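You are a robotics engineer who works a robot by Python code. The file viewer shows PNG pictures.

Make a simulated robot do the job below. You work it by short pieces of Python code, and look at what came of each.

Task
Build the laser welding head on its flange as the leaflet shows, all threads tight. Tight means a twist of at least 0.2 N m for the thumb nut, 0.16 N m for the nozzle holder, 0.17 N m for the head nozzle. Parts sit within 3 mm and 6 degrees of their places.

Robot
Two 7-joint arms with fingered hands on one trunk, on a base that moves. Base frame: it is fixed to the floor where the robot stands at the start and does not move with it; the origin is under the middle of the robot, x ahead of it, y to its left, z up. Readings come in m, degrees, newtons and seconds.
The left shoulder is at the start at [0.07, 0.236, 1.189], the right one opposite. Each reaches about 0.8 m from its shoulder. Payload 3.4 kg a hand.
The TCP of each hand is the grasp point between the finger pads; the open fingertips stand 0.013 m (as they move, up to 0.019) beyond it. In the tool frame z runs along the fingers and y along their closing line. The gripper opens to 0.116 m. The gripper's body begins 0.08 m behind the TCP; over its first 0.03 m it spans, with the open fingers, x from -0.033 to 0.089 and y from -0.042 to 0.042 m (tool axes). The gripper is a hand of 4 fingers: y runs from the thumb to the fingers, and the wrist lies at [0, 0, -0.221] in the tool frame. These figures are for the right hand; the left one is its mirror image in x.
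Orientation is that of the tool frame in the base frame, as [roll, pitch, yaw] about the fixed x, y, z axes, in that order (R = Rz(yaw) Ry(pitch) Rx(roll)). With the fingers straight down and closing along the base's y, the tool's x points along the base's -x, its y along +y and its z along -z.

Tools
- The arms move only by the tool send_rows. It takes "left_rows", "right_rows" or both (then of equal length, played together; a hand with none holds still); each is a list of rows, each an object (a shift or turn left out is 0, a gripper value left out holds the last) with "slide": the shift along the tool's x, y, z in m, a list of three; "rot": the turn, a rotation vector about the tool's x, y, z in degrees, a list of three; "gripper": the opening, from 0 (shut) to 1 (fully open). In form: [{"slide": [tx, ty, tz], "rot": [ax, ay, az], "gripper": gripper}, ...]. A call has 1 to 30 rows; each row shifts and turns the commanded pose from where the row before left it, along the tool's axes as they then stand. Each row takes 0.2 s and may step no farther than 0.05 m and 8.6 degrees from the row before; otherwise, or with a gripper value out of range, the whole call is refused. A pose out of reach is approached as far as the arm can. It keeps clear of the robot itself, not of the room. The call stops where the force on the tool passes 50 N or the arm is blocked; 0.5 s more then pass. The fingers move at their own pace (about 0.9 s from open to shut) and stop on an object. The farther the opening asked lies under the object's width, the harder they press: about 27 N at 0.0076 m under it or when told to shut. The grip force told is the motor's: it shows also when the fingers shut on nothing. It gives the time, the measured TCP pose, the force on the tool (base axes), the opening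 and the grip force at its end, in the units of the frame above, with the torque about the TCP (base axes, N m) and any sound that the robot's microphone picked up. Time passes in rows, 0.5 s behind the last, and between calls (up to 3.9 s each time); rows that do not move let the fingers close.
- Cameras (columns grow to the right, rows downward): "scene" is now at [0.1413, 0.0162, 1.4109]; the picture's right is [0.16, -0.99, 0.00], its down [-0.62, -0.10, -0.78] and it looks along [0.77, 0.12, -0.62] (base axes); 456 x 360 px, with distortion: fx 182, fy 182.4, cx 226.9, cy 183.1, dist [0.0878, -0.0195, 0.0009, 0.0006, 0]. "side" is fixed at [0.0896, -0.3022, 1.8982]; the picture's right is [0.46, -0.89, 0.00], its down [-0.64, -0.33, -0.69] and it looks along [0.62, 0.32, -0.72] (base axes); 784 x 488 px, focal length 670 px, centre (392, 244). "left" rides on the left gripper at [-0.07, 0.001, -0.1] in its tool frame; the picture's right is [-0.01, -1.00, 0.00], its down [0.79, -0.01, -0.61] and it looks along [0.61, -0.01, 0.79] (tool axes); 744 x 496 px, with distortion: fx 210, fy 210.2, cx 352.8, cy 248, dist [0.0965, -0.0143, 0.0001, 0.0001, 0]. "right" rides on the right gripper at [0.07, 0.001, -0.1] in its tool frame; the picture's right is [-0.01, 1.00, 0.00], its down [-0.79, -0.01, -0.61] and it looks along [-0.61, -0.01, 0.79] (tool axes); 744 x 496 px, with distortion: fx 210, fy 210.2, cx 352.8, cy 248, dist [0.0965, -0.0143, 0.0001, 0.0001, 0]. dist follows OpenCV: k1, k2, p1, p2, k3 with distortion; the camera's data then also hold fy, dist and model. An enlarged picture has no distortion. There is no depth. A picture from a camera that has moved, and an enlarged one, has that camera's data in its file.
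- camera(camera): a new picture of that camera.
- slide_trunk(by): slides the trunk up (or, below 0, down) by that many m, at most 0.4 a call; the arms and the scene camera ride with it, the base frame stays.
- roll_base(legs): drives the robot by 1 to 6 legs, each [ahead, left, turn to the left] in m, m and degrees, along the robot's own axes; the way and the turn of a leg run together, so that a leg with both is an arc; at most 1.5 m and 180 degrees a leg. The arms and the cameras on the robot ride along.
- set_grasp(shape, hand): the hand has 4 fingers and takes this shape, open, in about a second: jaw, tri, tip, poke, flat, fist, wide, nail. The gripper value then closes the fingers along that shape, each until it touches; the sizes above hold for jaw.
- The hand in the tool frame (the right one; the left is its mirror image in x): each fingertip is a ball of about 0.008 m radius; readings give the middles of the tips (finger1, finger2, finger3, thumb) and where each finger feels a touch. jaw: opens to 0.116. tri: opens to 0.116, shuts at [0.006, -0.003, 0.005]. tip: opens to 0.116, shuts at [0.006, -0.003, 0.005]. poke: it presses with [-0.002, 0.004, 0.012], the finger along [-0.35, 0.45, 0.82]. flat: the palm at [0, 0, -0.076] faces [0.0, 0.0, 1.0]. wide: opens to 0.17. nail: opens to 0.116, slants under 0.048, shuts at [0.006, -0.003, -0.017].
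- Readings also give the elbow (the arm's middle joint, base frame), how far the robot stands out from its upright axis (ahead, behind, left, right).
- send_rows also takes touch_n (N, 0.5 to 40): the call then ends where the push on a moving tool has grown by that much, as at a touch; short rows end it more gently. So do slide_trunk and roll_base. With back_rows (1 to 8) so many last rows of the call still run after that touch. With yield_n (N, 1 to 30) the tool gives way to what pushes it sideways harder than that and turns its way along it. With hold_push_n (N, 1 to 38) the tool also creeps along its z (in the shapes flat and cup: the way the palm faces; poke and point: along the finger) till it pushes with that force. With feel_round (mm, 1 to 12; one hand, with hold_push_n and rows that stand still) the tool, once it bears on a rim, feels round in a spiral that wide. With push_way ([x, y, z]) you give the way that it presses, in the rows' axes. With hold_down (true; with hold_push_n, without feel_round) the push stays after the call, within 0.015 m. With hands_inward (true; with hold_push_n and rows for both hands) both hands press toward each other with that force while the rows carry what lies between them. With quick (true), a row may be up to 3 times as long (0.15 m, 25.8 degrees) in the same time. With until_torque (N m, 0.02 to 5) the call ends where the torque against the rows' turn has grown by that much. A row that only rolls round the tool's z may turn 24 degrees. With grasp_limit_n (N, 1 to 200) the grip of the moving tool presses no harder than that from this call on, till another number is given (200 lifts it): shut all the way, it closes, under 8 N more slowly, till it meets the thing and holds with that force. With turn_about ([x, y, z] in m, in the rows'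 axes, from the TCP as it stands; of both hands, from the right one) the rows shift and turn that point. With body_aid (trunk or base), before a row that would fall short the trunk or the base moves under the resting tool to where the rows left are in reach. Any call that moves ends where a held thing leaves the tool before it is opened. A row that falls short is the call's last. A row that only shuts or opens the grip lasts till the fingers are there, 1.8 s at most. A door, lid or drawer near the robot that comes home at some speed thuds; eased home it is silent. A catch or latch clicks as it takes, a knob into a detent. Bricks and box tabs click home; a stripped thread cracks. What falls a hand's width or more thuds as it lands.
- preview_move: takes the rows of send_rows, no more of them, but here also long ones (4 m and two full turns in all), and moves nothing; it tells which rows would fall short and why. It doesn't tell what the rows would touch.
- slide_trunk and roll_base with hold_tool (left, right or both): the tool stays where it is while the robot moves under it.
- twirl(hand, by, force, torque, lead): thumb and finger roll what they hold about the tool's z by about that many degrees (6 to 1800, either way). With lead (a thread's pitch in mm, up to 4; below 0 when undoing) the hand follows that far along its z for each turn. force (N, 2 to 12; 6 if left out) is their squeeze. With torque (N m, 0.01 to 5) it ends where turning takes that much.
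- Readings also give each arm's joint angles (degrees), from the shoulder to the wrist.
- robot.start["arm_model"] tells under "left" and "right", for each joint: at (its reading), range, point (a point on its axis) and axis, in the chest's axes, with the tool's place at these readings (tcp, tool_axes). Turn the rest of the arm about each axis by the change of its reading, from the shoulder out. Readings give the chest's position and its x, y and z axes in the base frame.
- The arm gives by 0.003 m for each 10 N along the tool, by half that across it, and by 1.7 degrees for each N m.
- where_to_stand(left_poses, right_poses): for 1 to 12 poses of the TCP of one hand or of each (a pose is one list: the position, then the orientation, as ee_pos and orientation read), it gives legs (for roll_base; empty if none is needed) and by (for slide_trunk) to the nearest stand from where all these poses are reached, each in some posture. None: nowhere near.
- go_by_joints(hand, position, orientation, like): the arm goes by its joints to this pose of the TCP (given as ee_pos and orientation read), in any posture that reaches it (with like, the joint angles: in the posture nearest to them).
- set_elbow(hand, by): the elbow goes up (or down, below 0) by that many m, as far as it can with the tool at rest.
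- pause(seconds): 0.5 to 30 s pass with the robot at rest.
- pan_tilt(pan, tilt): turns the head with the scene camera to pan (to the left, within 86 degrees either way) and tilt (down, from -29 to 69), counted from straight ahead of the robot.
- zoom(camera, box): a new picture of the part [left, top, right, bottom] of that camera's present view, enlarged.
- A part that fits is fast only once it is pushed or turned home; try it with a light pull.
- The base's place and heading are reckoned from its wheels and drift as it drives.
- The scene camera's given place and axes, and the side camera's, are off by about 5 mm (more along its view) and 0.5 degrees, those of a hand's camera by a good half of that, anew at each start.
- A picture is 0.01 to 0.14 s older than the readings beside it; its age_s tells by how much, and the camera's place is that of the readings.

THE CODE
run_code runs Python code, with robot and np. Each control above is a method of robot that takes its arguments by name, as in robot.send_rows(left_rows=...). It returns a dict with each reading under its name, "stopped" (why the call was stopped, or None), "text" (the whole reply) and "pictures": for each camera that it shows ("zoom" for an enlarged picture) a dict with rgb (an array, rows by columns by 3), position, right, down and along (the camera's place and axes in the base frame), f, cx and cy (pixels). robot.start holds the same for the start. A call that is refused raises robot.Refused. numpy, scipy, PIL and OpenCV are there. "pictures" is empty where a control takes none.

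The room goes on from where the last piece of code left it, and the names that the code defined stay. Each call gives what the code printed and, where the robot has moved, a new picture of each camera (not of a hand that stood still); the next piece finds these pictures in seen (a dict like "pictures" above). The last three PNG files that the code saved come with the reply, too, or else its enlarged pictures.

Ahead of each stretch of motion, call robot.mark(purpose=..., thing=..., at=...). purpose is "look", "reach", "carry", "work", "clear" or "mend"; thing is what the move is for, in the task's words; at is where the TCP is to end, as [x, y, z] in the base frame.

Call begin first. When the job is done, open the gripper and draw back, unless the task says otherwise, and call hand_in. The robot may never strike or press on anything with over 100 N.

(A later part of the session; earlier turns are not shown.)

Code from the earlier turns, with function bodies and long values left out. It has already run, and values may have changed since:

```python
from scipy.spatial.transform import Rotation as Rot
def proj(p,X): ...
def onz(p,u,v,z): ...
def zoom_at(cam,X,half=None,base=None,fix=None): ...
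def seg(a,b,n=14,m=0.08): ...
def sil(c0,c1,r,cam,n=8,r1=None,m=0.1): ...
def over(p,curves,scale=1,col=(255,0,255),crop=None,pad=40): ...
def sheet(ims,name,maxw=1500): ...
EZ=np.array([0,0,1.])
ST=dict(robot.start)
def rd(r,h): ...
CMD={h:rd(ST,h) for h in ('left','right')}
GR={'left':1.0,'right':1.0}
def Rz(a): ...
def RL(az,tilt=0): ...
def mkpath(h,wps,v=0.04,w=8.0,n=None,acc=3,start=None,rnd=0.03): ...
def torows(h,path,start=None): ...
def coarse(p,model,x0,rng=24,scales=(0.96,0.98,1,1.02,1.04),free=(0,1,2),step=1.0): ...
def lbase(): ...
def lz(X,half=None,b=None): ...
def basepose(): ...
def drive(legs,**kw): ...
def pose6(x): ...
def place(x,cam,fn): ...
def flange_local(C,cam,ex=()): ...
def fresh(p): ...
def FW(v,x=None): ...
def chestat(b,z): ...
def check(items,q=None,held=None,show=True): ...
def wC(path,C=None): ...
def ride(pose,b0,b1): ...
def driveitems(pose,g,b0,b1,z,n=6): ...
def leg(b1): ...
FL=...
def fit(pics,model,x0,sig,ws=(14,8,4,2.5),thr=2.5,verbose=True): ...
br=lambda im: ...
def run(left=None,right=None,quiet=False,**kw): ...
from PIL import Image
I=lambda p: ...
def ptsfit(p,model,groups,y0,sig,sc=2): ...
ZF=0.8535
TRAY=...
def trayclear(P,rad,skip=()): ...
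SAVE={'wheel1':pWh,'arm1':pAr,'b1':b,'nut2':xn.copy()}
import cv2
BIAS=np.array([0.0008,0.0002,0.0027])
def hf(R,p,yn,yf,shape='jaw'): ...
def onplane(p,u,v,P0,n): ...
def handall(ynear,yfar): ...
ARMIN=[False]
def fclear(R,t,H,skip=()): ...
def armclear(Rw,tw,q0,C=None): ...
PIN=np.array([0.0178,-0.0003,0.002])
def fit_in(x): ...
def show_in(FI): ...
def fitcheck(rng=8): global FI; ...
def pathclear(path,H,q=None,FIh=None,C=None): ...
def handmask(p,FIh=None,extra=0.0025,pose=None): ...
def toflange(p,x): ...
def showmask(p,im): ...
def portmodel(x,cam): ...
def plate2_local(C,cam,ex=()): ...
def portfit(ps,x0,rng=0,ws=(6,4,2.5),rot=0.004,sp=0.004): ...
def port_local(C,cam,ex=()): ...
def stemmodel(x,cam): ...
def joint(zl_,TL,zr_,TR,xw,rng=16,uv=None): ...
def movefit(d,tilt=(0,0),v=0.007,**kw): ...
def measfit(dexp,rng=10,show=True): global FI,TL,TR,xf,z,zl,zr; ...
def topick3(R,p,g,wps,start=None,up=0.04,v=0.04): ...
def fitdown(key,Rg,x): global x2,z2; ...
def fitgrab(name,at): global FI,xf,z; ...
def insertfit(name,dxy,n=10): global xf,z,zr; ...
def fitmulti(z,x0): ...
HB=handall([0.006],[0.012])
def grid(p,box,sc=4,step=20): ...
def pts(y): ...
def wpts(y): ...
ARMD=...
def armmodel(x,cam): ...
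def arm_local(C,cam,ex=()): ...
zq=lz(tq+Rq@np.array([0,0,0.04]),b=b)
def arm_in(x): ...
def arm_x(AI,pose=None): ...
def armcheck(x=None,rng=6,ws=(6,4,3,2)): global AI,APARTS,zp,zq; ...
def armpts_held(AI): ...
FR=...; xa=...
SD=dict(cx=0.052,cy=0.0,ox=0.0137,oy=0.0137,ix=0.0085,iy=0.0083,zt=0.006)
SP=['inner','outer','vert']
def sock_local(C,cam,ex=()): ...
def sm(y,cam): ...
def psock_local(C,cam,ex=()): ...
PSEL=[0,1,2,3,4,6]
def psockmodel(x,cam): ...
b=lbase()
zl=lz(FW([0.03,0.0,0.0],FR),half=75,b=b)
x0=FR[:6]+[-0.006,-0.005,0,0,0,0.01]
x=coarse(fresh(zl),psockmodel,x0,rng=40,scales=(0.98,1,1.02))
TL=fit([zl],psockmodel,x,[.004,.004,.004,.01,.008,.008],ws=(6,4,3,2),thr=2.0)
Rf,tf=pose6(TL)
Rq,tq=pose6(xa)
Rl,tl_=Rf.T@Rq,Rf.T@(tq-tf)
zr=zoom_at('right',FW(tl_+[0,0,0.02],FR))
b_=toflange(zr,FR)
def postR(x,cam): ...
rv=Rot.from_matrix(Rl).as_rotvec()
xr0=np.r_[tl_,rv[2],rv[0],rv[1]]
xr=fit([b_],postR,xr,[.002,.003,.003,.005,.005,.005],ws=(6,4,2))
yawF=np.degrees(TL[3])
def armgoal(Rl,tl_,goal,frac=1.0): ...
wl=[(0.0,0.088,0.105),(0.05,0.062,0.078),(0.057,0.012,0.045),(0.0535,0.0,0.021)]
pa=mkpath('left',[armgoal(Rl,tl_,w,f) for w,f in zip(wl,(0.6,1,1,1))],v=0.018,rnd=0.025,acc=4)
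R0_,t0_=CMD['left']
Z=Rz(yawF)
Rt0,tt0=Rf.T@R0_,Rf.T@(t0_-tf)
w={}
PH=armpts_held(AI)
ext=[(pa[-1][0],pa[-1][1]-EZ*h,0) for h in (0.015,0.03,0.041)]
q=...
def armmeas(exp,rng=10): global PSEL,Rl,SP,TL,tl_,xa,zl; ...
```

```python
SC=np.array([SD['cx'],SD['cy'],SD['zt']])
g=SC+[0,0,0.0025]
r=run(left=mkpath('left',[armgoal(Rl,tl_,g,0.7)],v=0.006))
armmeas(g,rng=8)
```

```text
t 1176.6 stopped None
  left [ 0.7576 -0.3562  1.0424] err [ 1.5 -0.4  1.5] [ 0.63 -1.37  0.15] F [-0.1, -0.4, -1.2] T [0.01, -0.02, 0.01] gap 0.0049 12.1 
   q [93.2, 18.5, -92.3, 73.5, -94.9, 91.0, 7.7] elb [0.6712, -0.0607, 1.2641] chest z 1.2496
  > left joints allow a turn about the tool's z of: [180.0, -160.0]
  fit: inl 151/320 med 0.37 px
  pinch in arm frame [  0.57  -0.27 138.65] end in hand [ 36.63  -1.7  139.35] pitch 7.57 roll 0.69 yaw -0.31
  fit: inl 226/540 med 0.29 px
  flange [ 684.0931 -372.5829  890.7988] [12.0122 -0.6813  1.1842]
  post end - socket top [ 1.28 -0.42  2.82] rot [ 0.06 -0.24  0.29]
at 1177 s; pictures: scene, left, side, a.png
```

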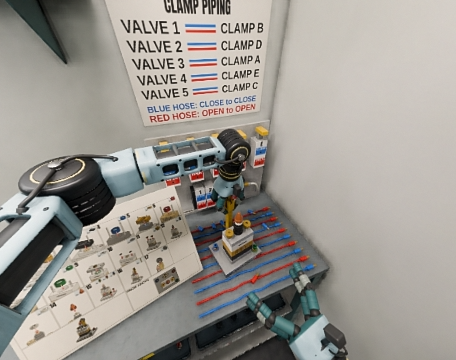

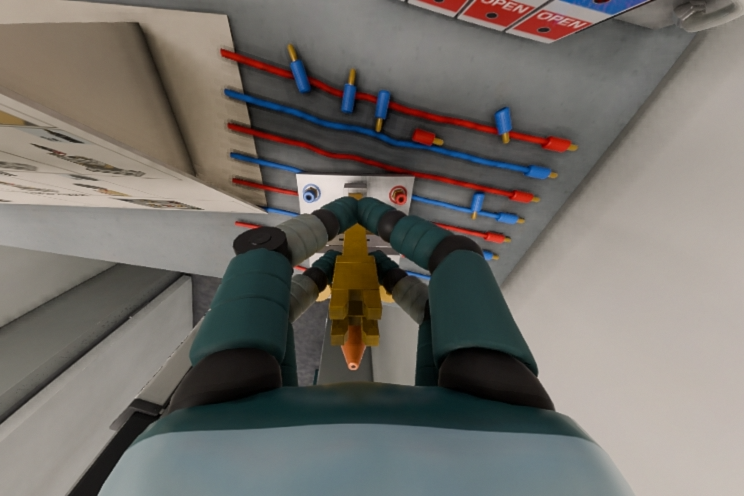

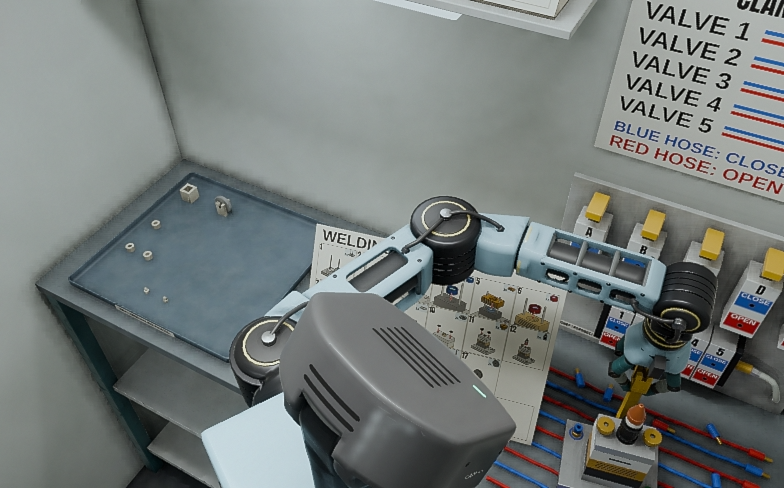

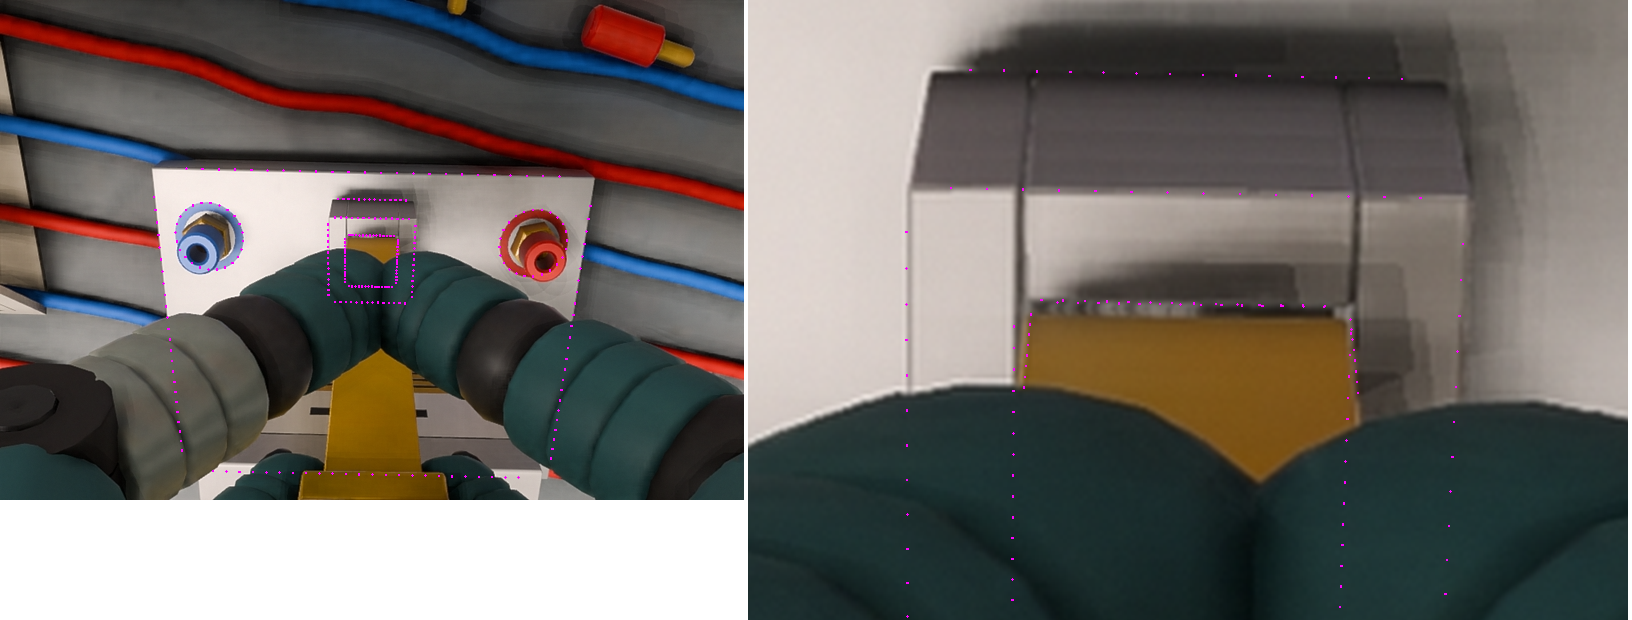

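```python
def endcolour(p,tq,show=True):
    a=p['rgb'].astype(float); Y=(a[...,0]-a[...,2])/(a.sum(2)+30); u,v=proj(p,tq)[0]; ui=int(u); vi=int(v)
    out=[]
    for du in range(-30,31,10):
        col=Y[vi-70:vi-22,ui+du-3:ui+du+4].mean(1); hi=np.median(col[-6:]); lo=np.median(col[:15]); k=np.where(col>(hi+lo)/2)[0][0]
        out.append((ui+du+0.5,vi-70+k-1+((hi+lo)/2-col[k-1])/(col[k]-col[k-1])+0.5))
    out=np.array(out); v0=out[:,1].mean(); row=Y[int(v0)+4:int(v0)+9].mean(0); hi=row[ui-10:ui+10].mean(); seg_=np.arange(ui-55,ui+56); ok=seg_[row[seg_]>hi*0.55]
    l,r_=ok.min(),ok.max(); th=hi*0.55; ul=l-1+(th-row[l-1])/(row[l]-row[l-1])+0.5; ur=r_+(row[r_]-th)/(row[r_]-row[r_+1])+0.5
    return (ul+ur)/2,v0,ur-ul,out
Rq,tq=pose6(xa); uc,v0,wd,out=endcolour(zq,tq); print(uc,v0,wd,out[:,1],proj(zq,tq+Rq@[ARMD['p'],0,0]))
Rf,tf=pose6(TL); X=onplane(zq,uc,v0,tq,Rq[:,2]); Xl=Rf.T@(X-tf)-[ARMD['p'],0,0]-SC; print(Xl*1000)
sheet([br(grid(zq,(300,140,440,220),10))],'a.png')
```

```text
372.9997270890559 178.5965427954057 80.78270504706524 [178.3432 178.5642 178.813  178.9172 178.6759 178.2882 178.5742] [[374.0374 175.4774]]
[ 0.6558 -0.1848  2.8494]
at 1177 s; pictures: a.png
```

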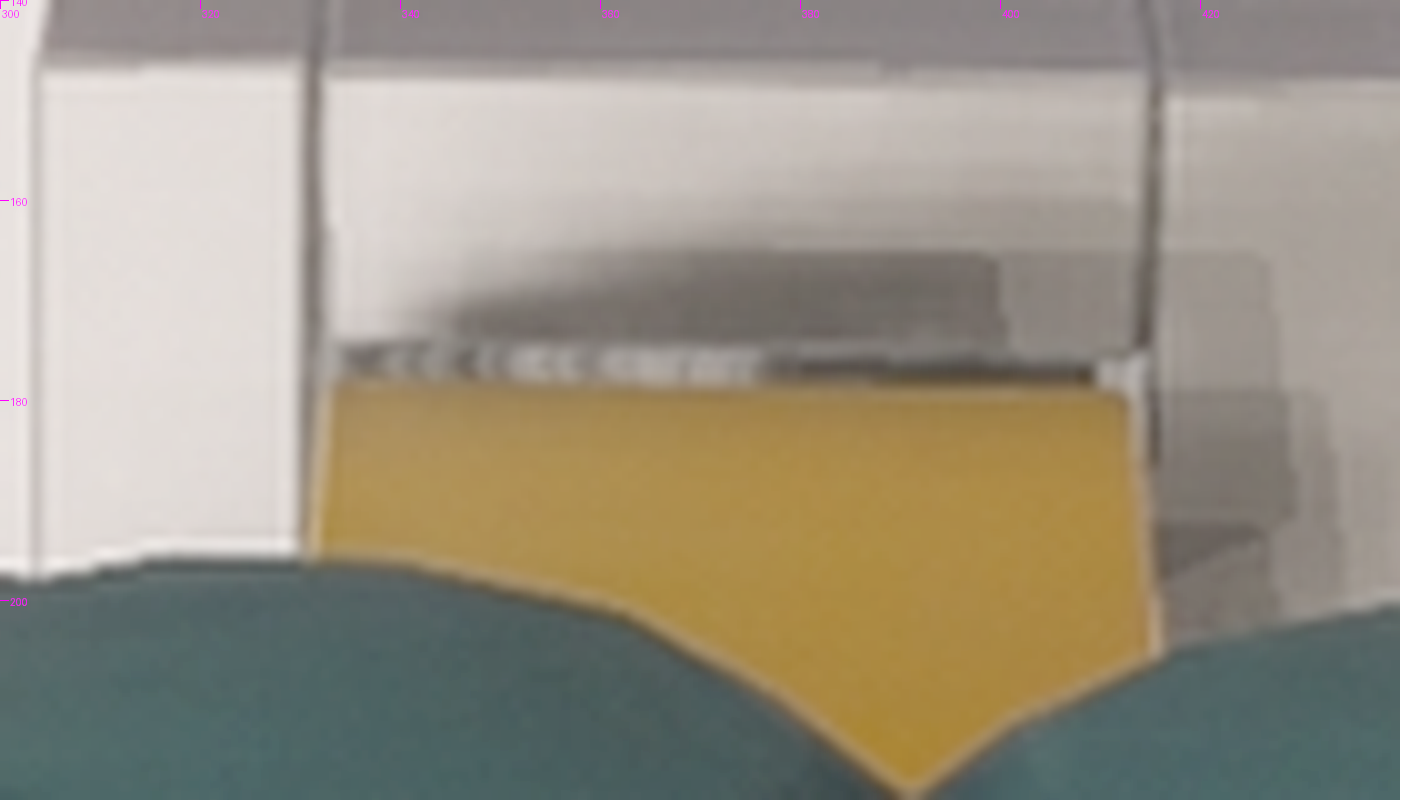

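```python
R,t=CMD['left']; t_h=t.copy(); d=Rz(yawF)@np.array([-0.0007,0.0001,0])
robot.mark(purpose='work',thing='yellow arm into its socket',at=[float(a) for a in t-EZ*0.029])
hs=[0.0005,0.0012,0.002,0.003,0.004,0.0055,0.0075,0.01,0.013,0.016,0.019,0.022,0.0245,0.0265,0.028,0.0295,0.031]
r=run(left=[(R,t+d-EZ*h,0.0) for h in hs],touch_n=4)
print((CMD['left'][1]-t_h)*1000,ST['left_touch'])
xa=armcheck(rng=3); zl=lz(FW([0.052,0,-0.0],TL),half=62); zr=zoom_at('right',FW([0.052,0,0.15],FR))
sheet([I(zl),I(zr)],'a.png')
```

```text
t 1180.8 stopped stopped in row 17 (left hand): the force on the tool changed by as much as was asked; the commanded pose now lies on the row's line, as far along as the tool got
  left [ 0.757  -0.3568  1.0151] err [ 1.6 -0.9  1. ] [ 0.61 -1.28  0.15] F [0.9, 0.4, 1.7] T [0.0, 0.02, 0.01] gap 0.0051 11.7 
   q [90.6, 18.4, -93.6, 73.4, -96.5, 88.2, 8.1] elb [0.6711, -0.0632, 1.2506] chest z 1.2496
  > left joints allow a turn about the tool's z of: [180.0, -160.0]
  > heard: snap
  > stopped in row 17 (left hand): the force on the tool changed by as much as was asked; the commanded pose now lies on the row's line, as far along as the tool got
[ -0.7054  -0.0487 -26.8   ] [None, [0.019, 0.0084, 0.0039], [0.0199, -0.0075, 0.0037], None]
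  fit: inl 138/320 med 0.33 px
  pinch in arm frame [  0.61  -0.1  137.99] end in hand [ 37.71  -1.73 138.54] pitch 8.04 roll 0.64 yaw -0.31
at 1181 s; pictures: scene, left, side, a.png
```

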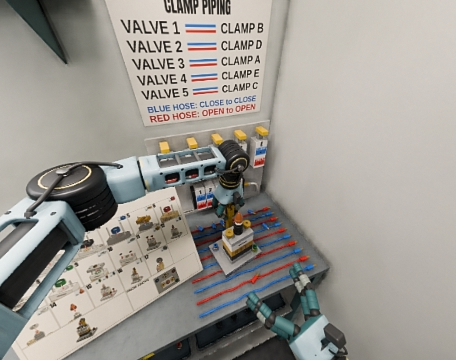

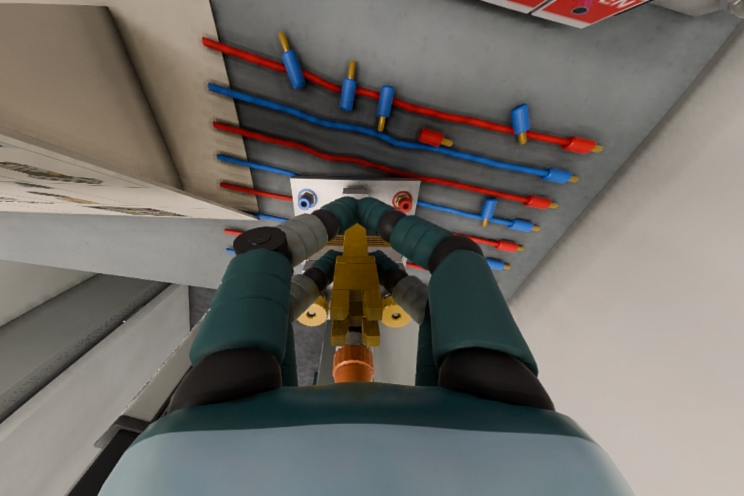

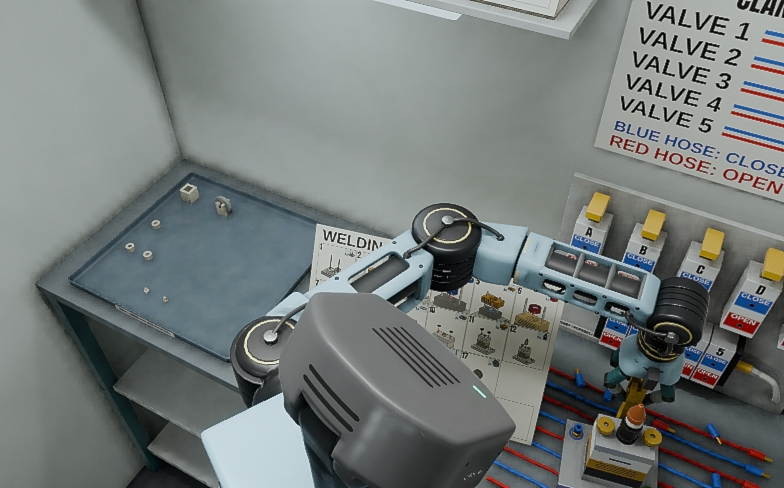

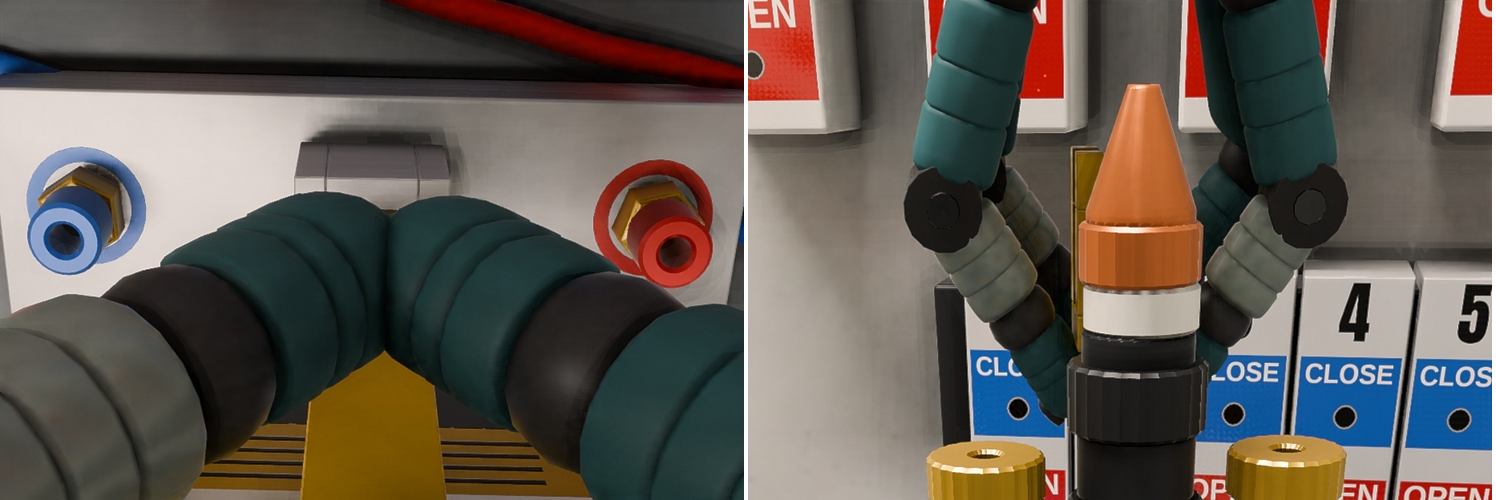

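```python
zl=lz(FW([0.052,0,-0.01],TL),half=100); handmask(zl,extra=0.0)
x=coarse(fresh(zl),psockmodel,TL,rng=10,scales=(0.99,1,1.01)); TL=fit([zl],psockmodel,x,[.004,.004,.004,.01,.008,.008],ws=(5,3,2),thr=1.5)
Rf,tf=pose6(TL); Rq,tq=pose6(xa); print('arm base in flange',Rf.T@(tq-tf)*1000,'top',Rf.T@(tq+Rq@[0,0,ARMD['H']]-tf)*1000,np.degrees(Rot.from_matrix(Rf.T@Rq).as_rotvec()))
b_=toflange(zr,FR); print('fork top seen by right cam',onplane(b_,1086-748,147,np.array([0.0405,0,0]),np.array([1.,0,0]))*1000,'nozzle tip',onplane(b_,1143-748,85,np.array([-0.003,0,0]),np.array([1.,0,0]))*1000)
R,t=CMD['left']
r=run(left=[(R,t+EZ*0.001*i,0.0) for i in (1.5,3,4,4,4,4)]); print(r.get('left_mean force'))
zr2=zoom_at('right',FW([0.052,0,0.15],FR))
sheet([over(zl,psockmodel(TL,zl)),I(zr2)],'a.png')
```

```text
fit: inl 106/270 med 0.25 px
arm base in flange [ 51.5211  -0.4269 -18.8578] top [ 52.0378  -0.472  168.8415] [0.0142 0.1577 0.3207]
fork top seen by right cam [ 40.5      9.1099 170.1307] nozzle tip [ -3.       0.902  182.1881]
t 1182.0 stopped None
  left [ 0.7579 -0.3559  1.0155] err [ 2.5 -0.  -2.6] [ 0.67 -1.57  0.05] F [0.9, -1.9, -7.6] T [0.03, -0.15, 0.02] gap 0.005 12.3 
   q [90.8, 18.7, -93.6, 74.0, -96.6, 88.4, 8.5] elb [0.6713, -0.0641, 1.2511] chest z 1.2488
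  > left joints allow a turn about the tool's z of: [180.0, -160.0]
[0.97, -1.29, -6.37]
at 1182 s; pictures: scene, side, a.png
```

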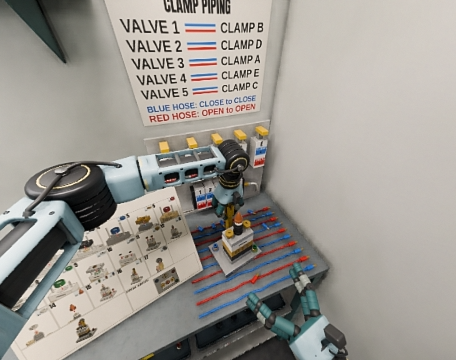

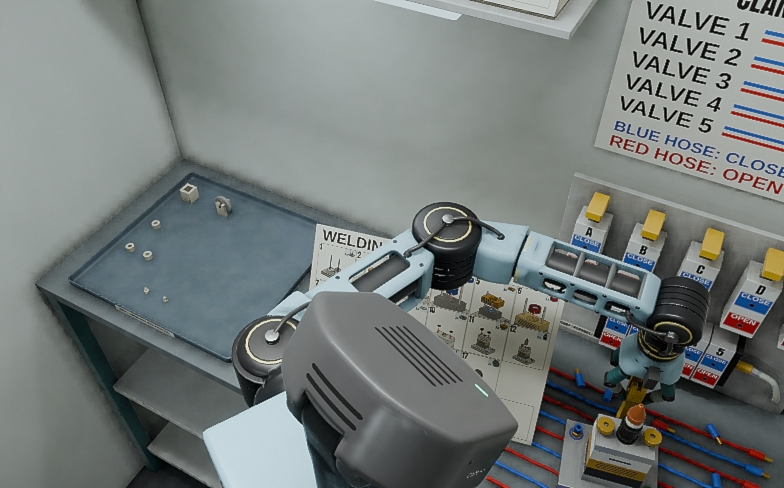

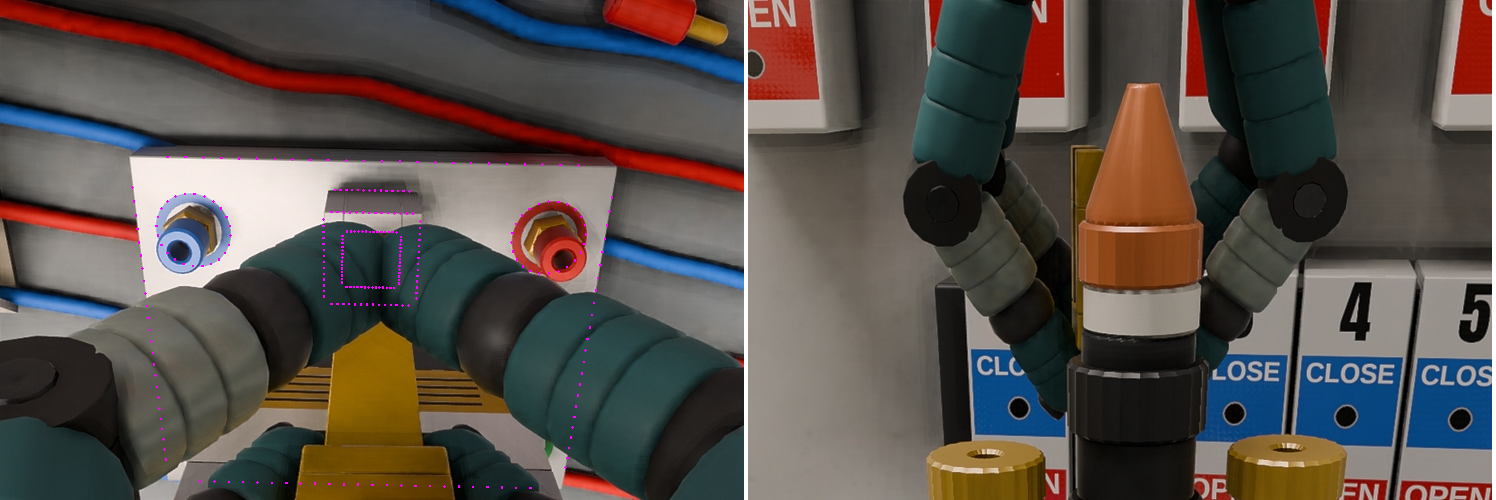

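```python
R,t=CMD['left']
r=run(left=[(R,t-EZ*0.001*i,0.0) for i in (2,4,5.5,7,8,8.5,8.5,8.5)]); print(r.get('left_mean force'))
zr3=zoom_at('right',FW([0.052,0,0.15],FR))
def vedge(p,u0,u1,v0,v1):
    a=p['rgb'].astype(float); Y=((a[...,0]-a[...,2])/(a.sum(2)+30))[v0:v1,u0:u1].mean(1); hi=np.median(Y[-5:]); lo=np.median(Y[:5]); k=np.where(Y>(hi+lo)/2)[0][0]; return v0+k-1+((hi+lo)/2-Y[k-1])/(Y[k]-Y[k-1])
for p in (zr,zr2,zr3): print('fork top',round(vedge(p,330,346,135,160),2),'nozzle tip',round(vedge(p,388,402,72,97),2))
```

```text
t 1183.7 stopped None
  left [ 0.7576 -0.3561  1.0138] err [ 2.2 -0.2  4.2] [ 0.34 -1.44  0.21] F [3.1, -0.1, 8.6] T [-0.03, 0.09, 0.02] gap 0.0052 11.7 
   q [90.4, 18.6, -93.5, 73.4, -96.6, 88.0, 8.1] elb [0.6722, -0.0615, 1.2491] chest z 1.2484
  > left joints allow a turn about the tool's z of: [180.0, -160.0]
[3.13, -0.99, 8.38]
fork top 147.88 nozzle tip 82.78
fork top 146.76 nozzle tip 82.29
fork top 147.07 nozzle tip 82.47
at 1184 s; pictures: scene, side, 1830_zoom.png
```

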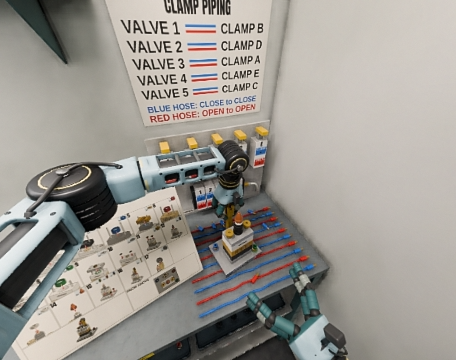

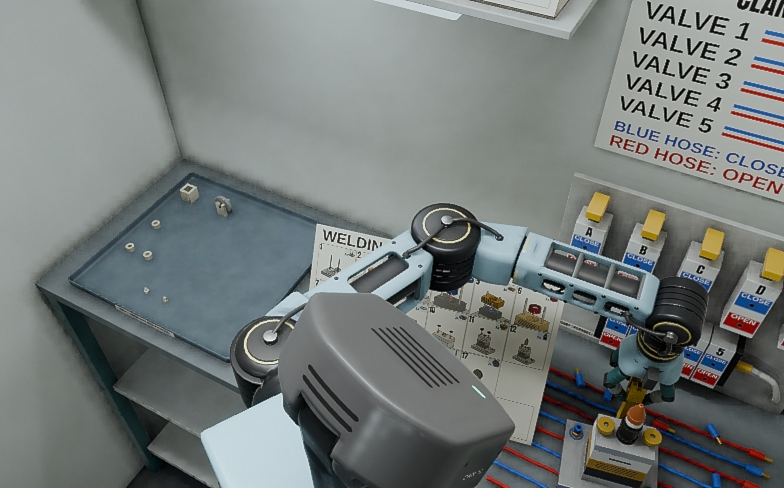

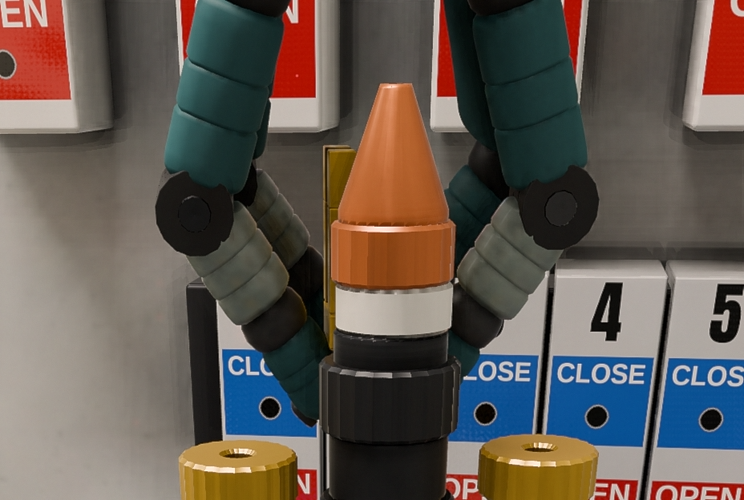

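```python
WH=dict(R=0.021,T=0.004,c=0.0013,ra=0.003,la=0.012); WK=list(WH)
WP=['face','rim','axle']; WARC=[(-180,180)]
def ring_yz(x,r,a0,a1,n=None):
    n=n or max(4,int(abs(a1-a0)/5)); a=np.radians(np.linspace(a0,a1,n)); return np.c_[np.full(n,x),r*np.sin(a),r*np.cos(a)]
def wheel_local(C,cam,ex=()):
    D=dict(WH); D.update(zip(WK,ex)); R_,T,c=D['R'],D['T'],D['c']; s=1 if C[0]>0 else -1; o=[]; am=np.degrees(np.arctan2(C[1],C[2]))
    if 'face' in WP: o+=[ring_yz(s*T,R_-c,am+a,am+b_) for a,b_ in WARC]
    if 'rim' in WP: o+=[ring_yz(s*(T-c),R_,am-65,am+65),ring_yz(-s*(T-c),R_,am-65,am+65)]
    if 'far' in WP: o+=[ring_yz(-s*T,R_-c,am-50,am+50)]
    if 'axle' in WP: o+=sil((s*(T+0.001),0,0),(s*D['la'],0,0),D['ra'],cam,n=6)
    return o
def wheelmodel(x,cam): return place(x,cam,wheel_local)
p=SAVE['wheel4']; X=onz(p,361,250,0.850+0.03); print(X)
sheet([br(grid(p,(240,160,490,330),4)),br(grid(SAVE['wheel3'],(30,80,620,490),1.2,step=50))],'a.png',maxw=1750)
p3=SAVE['wheel3']
# wheel3: circle points on the face's edge and on the outer rim
face=[(141,300),(180,190),(260,140),(330,138),(395,165),(190,415),(260,462),(330,468)]
out=[(48,270),(90,160),(170,108),(230,103),(70,360),(130,430)]
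def wm(y):
    R_,t_=pose6(np.r_[y[:4],0,0]); return [ring_yz(-y[5],y[4]-y[6],-180,180,200)@R_.T+t_,ring_yz(y[5]-y[6],y[4],-180,180,200)@R_.T+t_]
y=ptsfit(p3,wm,[(0,face),(1,out)],np.array([0.897,0.56,ZF+0.0245,0,0.021,0.004,0.0013]),[0.01,0.01,0.0005,0.01,0.003,0.001,0.0005],sc=1); print(y*1000)
sheet([over(p3,wm(y))],'b.png')
```

```text
[0.8827 0.5699 0.88  ]
rms 0.722583892351402
[896.4802 558.9158 878.0149  -2.474   22.4486   4.0394   1.9796]
at 1184 s; pictures: a.png, b.png
```

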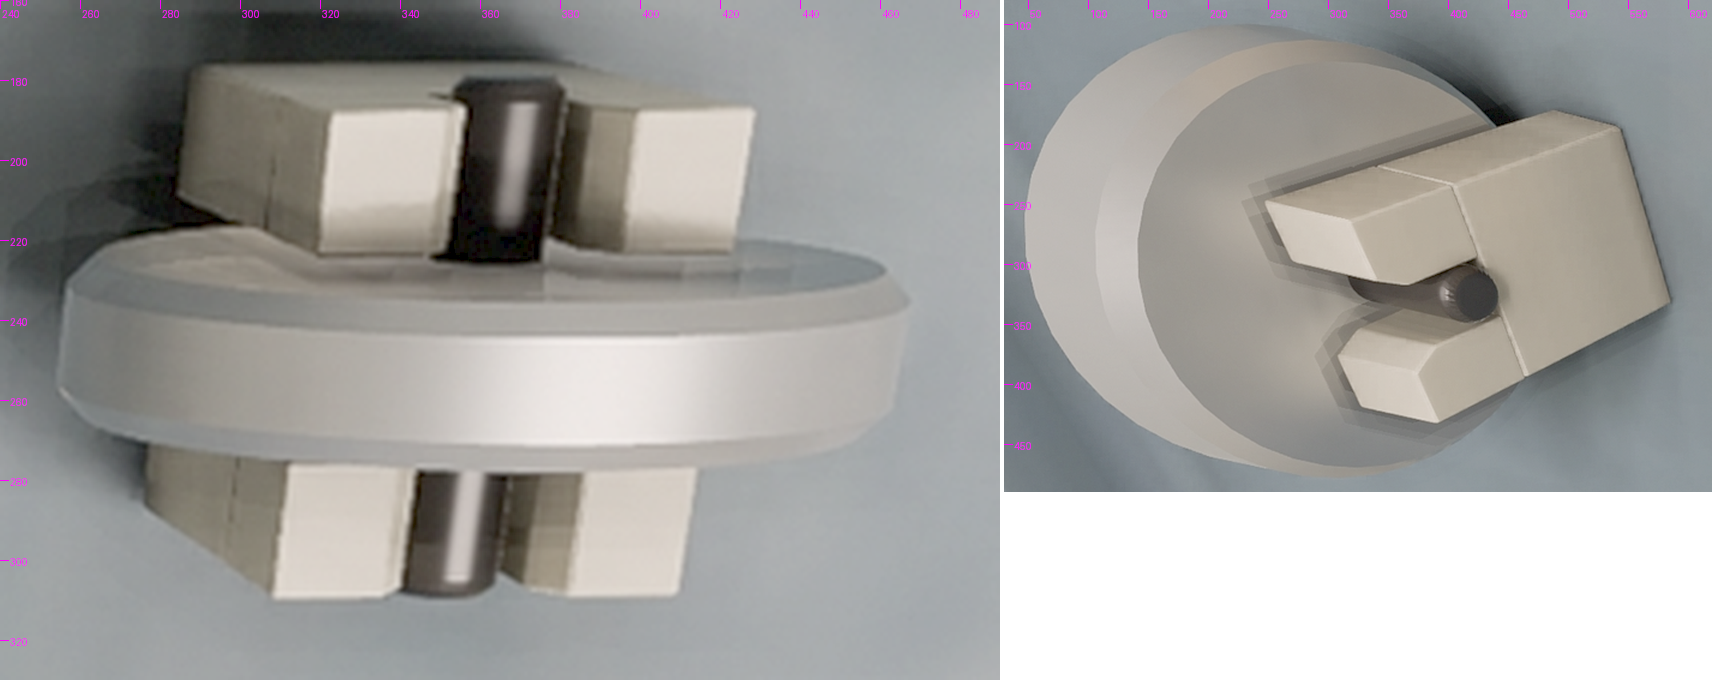

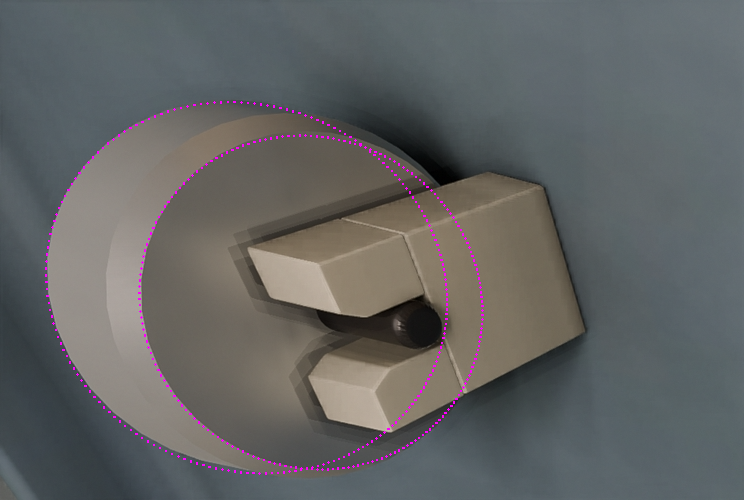

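```python
WH.update(R=0.022,T=0.0041,c=0.0016,ra=0.0027); ARMIN[0]=True
R,t=CMD['left']; FL[:4]=TL[:4]; yawF=np.degrees(FL[3]); t=t+EZ*0.004
g0=GR['left']; GR['left']=0.3
pa=mkpath('left',[(R,t+[0,0,0.08],0.32),(RL(8,8),[0.71,-0.30,1.115],0.42),(RL(4,9),[0.63,-0.255,1.115],0.5)],start=(R,t),v=0.032,rnd=0.025); GR['left']=g0
pa=[(R,t,0.3),(R,t,0.3)]+pa
q=pathclear(pa[2:7],handall([0.0254],[0.0254])); q=pathclear(pa[7:],handall([0.037],[0.037]),q=q)
b0=basepose(); zc=ST['chest position'][2]; bT=np.array([0.245,0.16,-30.])
q=check(driveitems(pa[-1][:2],0.5,b0,bT,zc),q)
st=ride(pa[-1][:2],b0,bT); Rw=RL(0,9); TRAY['wheel']=(0.884,0.569)
pw=np.r_[TRAY['wheel'],ZF+0.0235]-Rw@PIN; ph=pw+[-0.018,0,0.055]
pb=mkpath('left',[(RL(2,9),[0.665,0.25,1.118],0.5),(Rw,[0.76,0.48,1.05],0.52),(Rw,ph,0.52)],start=st,v=0.04,rnd=0.06)
q=check(wC(pb,chestat(bT,zc)),q); q=check([(Rw,pw,0.5,chestat(bT,zc))],q)
print(pw,{k:round(v*1000) for k,v in trayclear(*hf(Rw,pw,[0.008,0.037],[0.027,0.037]),skip=('wheel',)).items()})
```

```text
5 ik 0.0 [ 98.  24. -88.  81. -90.  97.   8.] {'stack': (32.0, 0), 'nuts': (35.2, 0), 'nozzle': (33.9, 4), 'valves': (37.3, 0), 'arm': (4.2, 0)}
6 ik 0.0 [101.  38. -85. 118. -85. 100.  24.] {'nozzle': (30.3, 0), 'arm': (33.4, 0)}
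n 6 ik err 0.0 dq 1 qmin [101.  38. -85. 118. -85. 100.  24.] qmax [101.  38. -85. 118. -85. 100.  24.] end [101.  38. -85. 118. -85. 100.  24.] 
   {}
n 20 ik err 0.0 dq 10 qmin [  93.   41. -110.   72.  -96.   64.  -84.] qmax [102. 120. -81. 142. -82. 102.  23.] end [  93.   96. -110.   72.  -86.   64.  -84.] 
   {'hand-leaflet': (0.048, 5), 'hand-wallB': (0.03, 19)}
n 1 ik err 0.0 dq 12 qmin [  84.   86. -115.   60.  -73.   54.  -90.] qmax [  84.   86. -115.   60.  -73.   54.  -90.] end [  84.   86. -115.   60.  -73.   54.  -90.] 
   {'hand-wallB': (0.012, 0), 'hand-bench': (0.013, 0)}
[0.9013 0.5693 0.8818] {'floor': 14, 'wallB': 34, 'wallL': 130, 'rimB': 38, 'rimL': 75, 'rimF': 266}
at 1184 s; pictures: none, as the robot has not moved
```

```python
robot.mark(purpose='clear',thing='yellow arm',at=[float(a) for a in pa[-1][1]])
r=run(left=pa)
zg=zoom_at('right',FW([0.03,0.0,0.15],FR)); b=lbase(); SAVE['forkL']=lz(FW([0.052,0,0.16],TL),b=b); SAVE['forkLb']=b
robot.mark(purpose='reach',thing='grey wheel',at=[float(a) for a in pw])
drive([leg(bT)])
pb=mkpath('left',[(RL(2,9),[0.665,0.25,1.118],0.5),(Rw,[0.76,0.48,1.05],0.52),(Rw,ph,0.52)],v=0.04,rnd=0.06)
r=run(left=pb)
if np.linalg.norm(CMD['left'][1]-pb[-1][1])>1e-6 and not r['stopped']: CMD['left']=(pb[-1][0],pb[-1][1]+(CMD['left'][1]-pb[-1][1])*0.4); print('frame kept')
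b=lbase(); zw=lz(np.r_[TRAY['wheel'],ZF+0.024],b=b)
sheet([I(zg),I(SAVE['forkL']),I(zw)],'a.png')
```

```text
t 1187.0 stopped None
  left [ 0.6296 -0.2551  1.1154] err [-0.4 -0.1  0.4] [ 0.38 -1.18  0.15] F [0.3, 0.4, 0.2] T [-0.03, 0.01, 0.01] gap 0.0573 0.1 
   q [100.3, 37.7, -84.5, 119.4, -86.2, 100.9, 25.6] elb [0.6798, 0.0305, 1.293] chest z 1.2483
  > left joints allow a turn about the tool's z of: [190.0, -150.0]
t 1189.8 stopped None
  left [0.647  0.0549 1.1155] err [0. 0. 0.] [ 0.38 -1.18  0.09] F [0.3, -0.5, -0.6] T [0.0, 0.0, -0.01] gap 0.0575 0.1 
   q [100.3, 37.7, -84.5, 119.3, -86.2, 100.9, 25.5] elb [0.7003, 0.3424, 1.2945] chest z 1.2496
  base [0.2449, 0.1613, -30.0] out [0.466, 0.263, 0.442, 0.463] [0.2502, 0.1612, 1.2496] -30.12
  (cmd reset to reading) [-213.2 -315.4  177.4]
  (orientation reset)
t 1191.8 stopped None
  left [0.6701 0.2539 1.1142] err [0. 0. 0.] [0. 0. 0.] F [-0.4, -0.2, -0.2] T [0.01, -0.06, -0.01] gap 0.0575 0.1 
   q [98.4, 87.1, -77.1, 143.9, -82.6, 102.3, -1.4] elb [0.5985, 0.5482, 1.2622] chest z 1.2486
  > left hand out of reach, approached as far as the arm can: row 7 (row 7: joint 4 at its end (1 is at the shoulder); short by 0.012 m and 0.0 degrees)
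  > left joints allow a turn about the tool's z of: [170.0, -170.0]
frame kept
at 1192 s; pictures: scene, right, left, side, a.png
```

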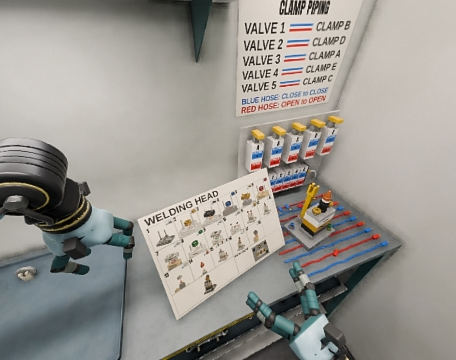

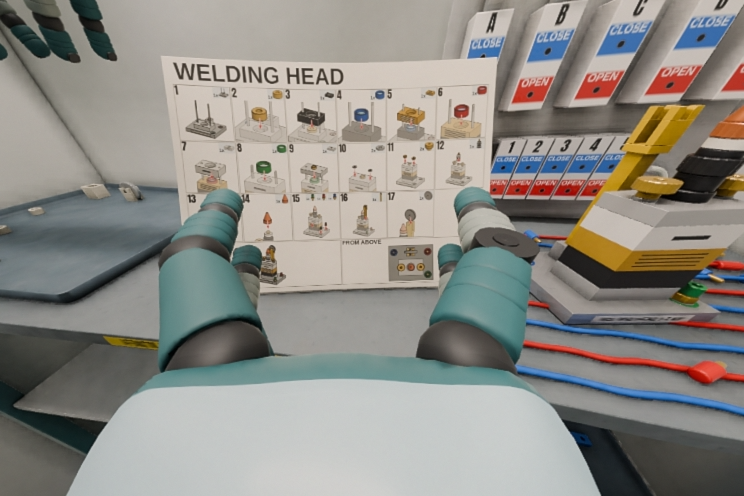

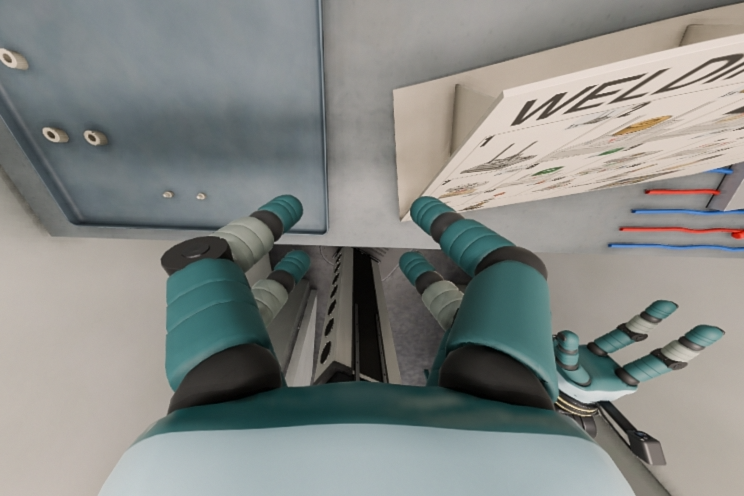

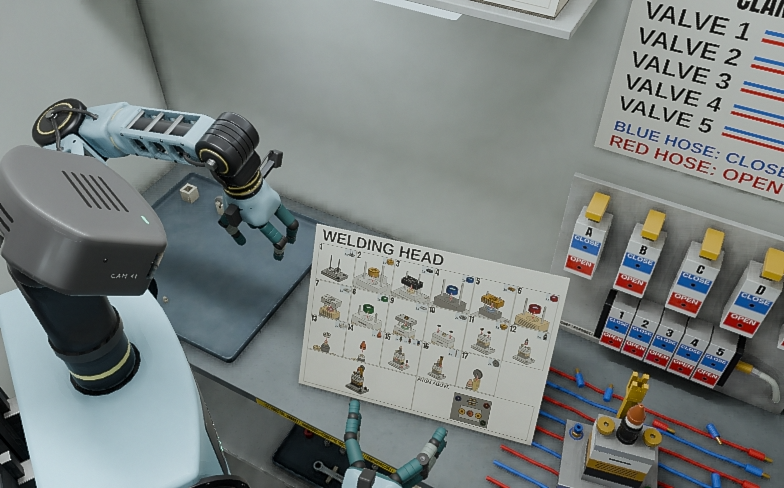

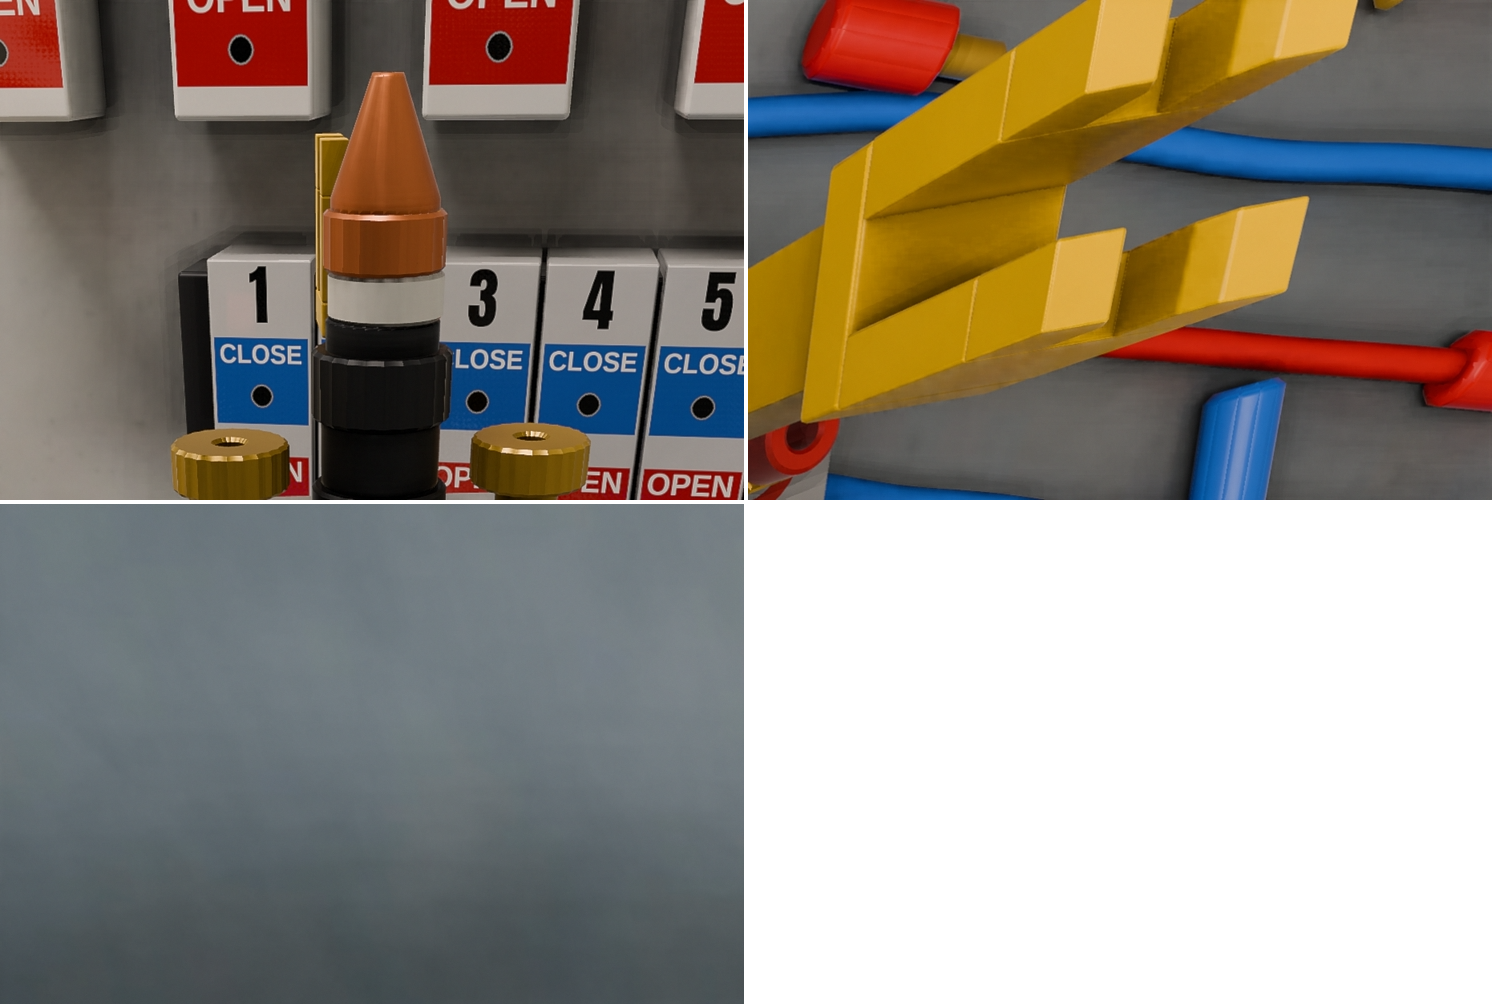

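```python
print(r['text'][:900]); print(np.round(pb[6][1],4))
Rm,pm=rd(r,'left'); CMD['left']=(Rot.from_rotvec(-np.radians([0.38,-1.18,0.09])).as_matrix()@Rm,pm.copy()); GR['left']=0.5
pb=mkpath('left',[(Rw,[0.715,0.32,1.10],0.5),(Rw,[0.79,0.49,1.03],0.52),(Rw,ph,0.52)],v=0.04,rnd=0.06)
q=check(wC(pb))
print(robot.preview_move(left_rows=torows('left',pb))['text'][:600])
```

```text
time: 1191.8
left_ee_pos: [0.6701, 0.2539, 1.1142]
left_orientation: [179.5, 10.0, -178.1]
left_force: [-0.4, -0.2, -0.2]
left_wrist_torque: [0.01, -0.06, -0.01]
left_finger_gap: 0.0575
left_gripper_force: 0.1
left_shape: jaw
left_fingertips: [[-0.0187, 0.0362, 0.0054], [0.0184, 0.0375, 0.0042], [0.0191, -0.0366, 0.0048], [-0.0185, -0.037, 0.0052]]
left_joint angles: [98.4, 87.1, -77.1, 143.9, -82.6, 102.3, -1.4]
left_elbow: [0.5985, 0.5482, 1.2622]
left hand out of reach, approached as far as the arm can: row 7 (row 7: joint 4 at its end (1 is at the shoulder); short by 0.012 m and 0.0 degrees)
right_ee_pos: [0.5253, -0.0719, 1.0107]
right_orientation: [-0.7, -86.1, -169.4]
right_force: [-0.5, 0.4, 0.4]
right_wrist_torque: [0.0, 0.01, 0.0]
right_finger_gap: 0.116
right_gripper_force: 0.0
right_shape: jaw
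right_fingertips: [[0.0188, 0.0655, 0.0053], [-0.0189, 0.0663, 0.0047], [-0.0185, -
[0.6721 0.2653 1.1127]
n 14 ik err 0.0 dq 9 qmin [  88.   90. -106.   73.  -95.   64.  -84.] qmax [ 98. 116. -78. 142. -83. 101.  -6.] end [  88.   97. -106.   73.  -85.   64.  -84.] 
   {'hand-wallB': (0.03, 13)}
every row is in reach
left fingertips at the last pose, as now bent (base frame): [[0.906, 0.608, 0.942], [0.868, 0.608, 0.936], [0.868, 0.535, 0.936], [0.906, 0.534, 0.942]]
at 1192 s; pictures: scene, side
```

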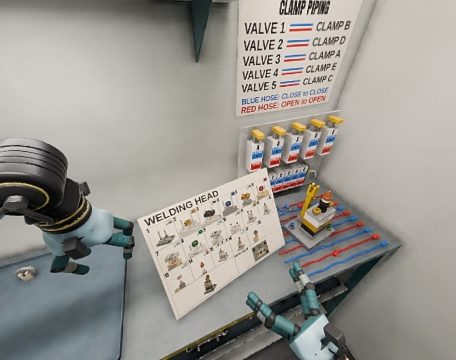

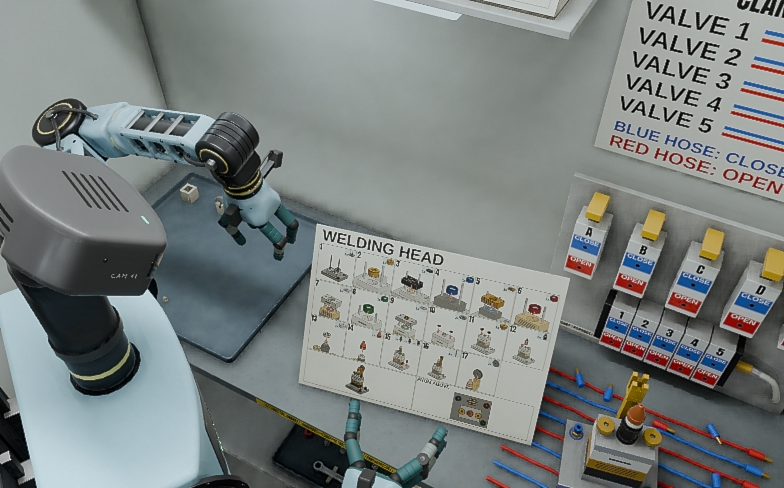

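```python
r=run(left=pb)
e=CMD['left'][1]-pb[-1][1]
if 1e-6<np.linalg.norm(e)<0.015 and not r['stopped']: CMD['left']=(pb[-1][0],pb[-1][1]+e*0.4); print('frame kept')
b=lbase(); zw=lz(np.r_[TRAY['wheel'],ZF+0.024],b=b)
sheet([br(I(zw)).resize((1488,992),Image.LANCZOS)],'a.png')
```

```text
t 1195.8 stopped None
  left [0.8878 0.5688 0.9436] err [ 4.5 -0.5  6.8] [ 0.1  -1.2   0.12] F [0.4, -0.8, 0.0] T [0.03, 0.01, 0.02] gap 0.0591 0.0 
   q [86.8, 98.7, -102.7, 76.4, -87.4, 64.5, -82.1] elb [0.5509, 0.5763, 1.2372] chest z 1.2454
  > left joints allow a turn about the tool's z of: [90.0, -250.0]
at 1196 s; pictures: scene, left, side, a.png
```

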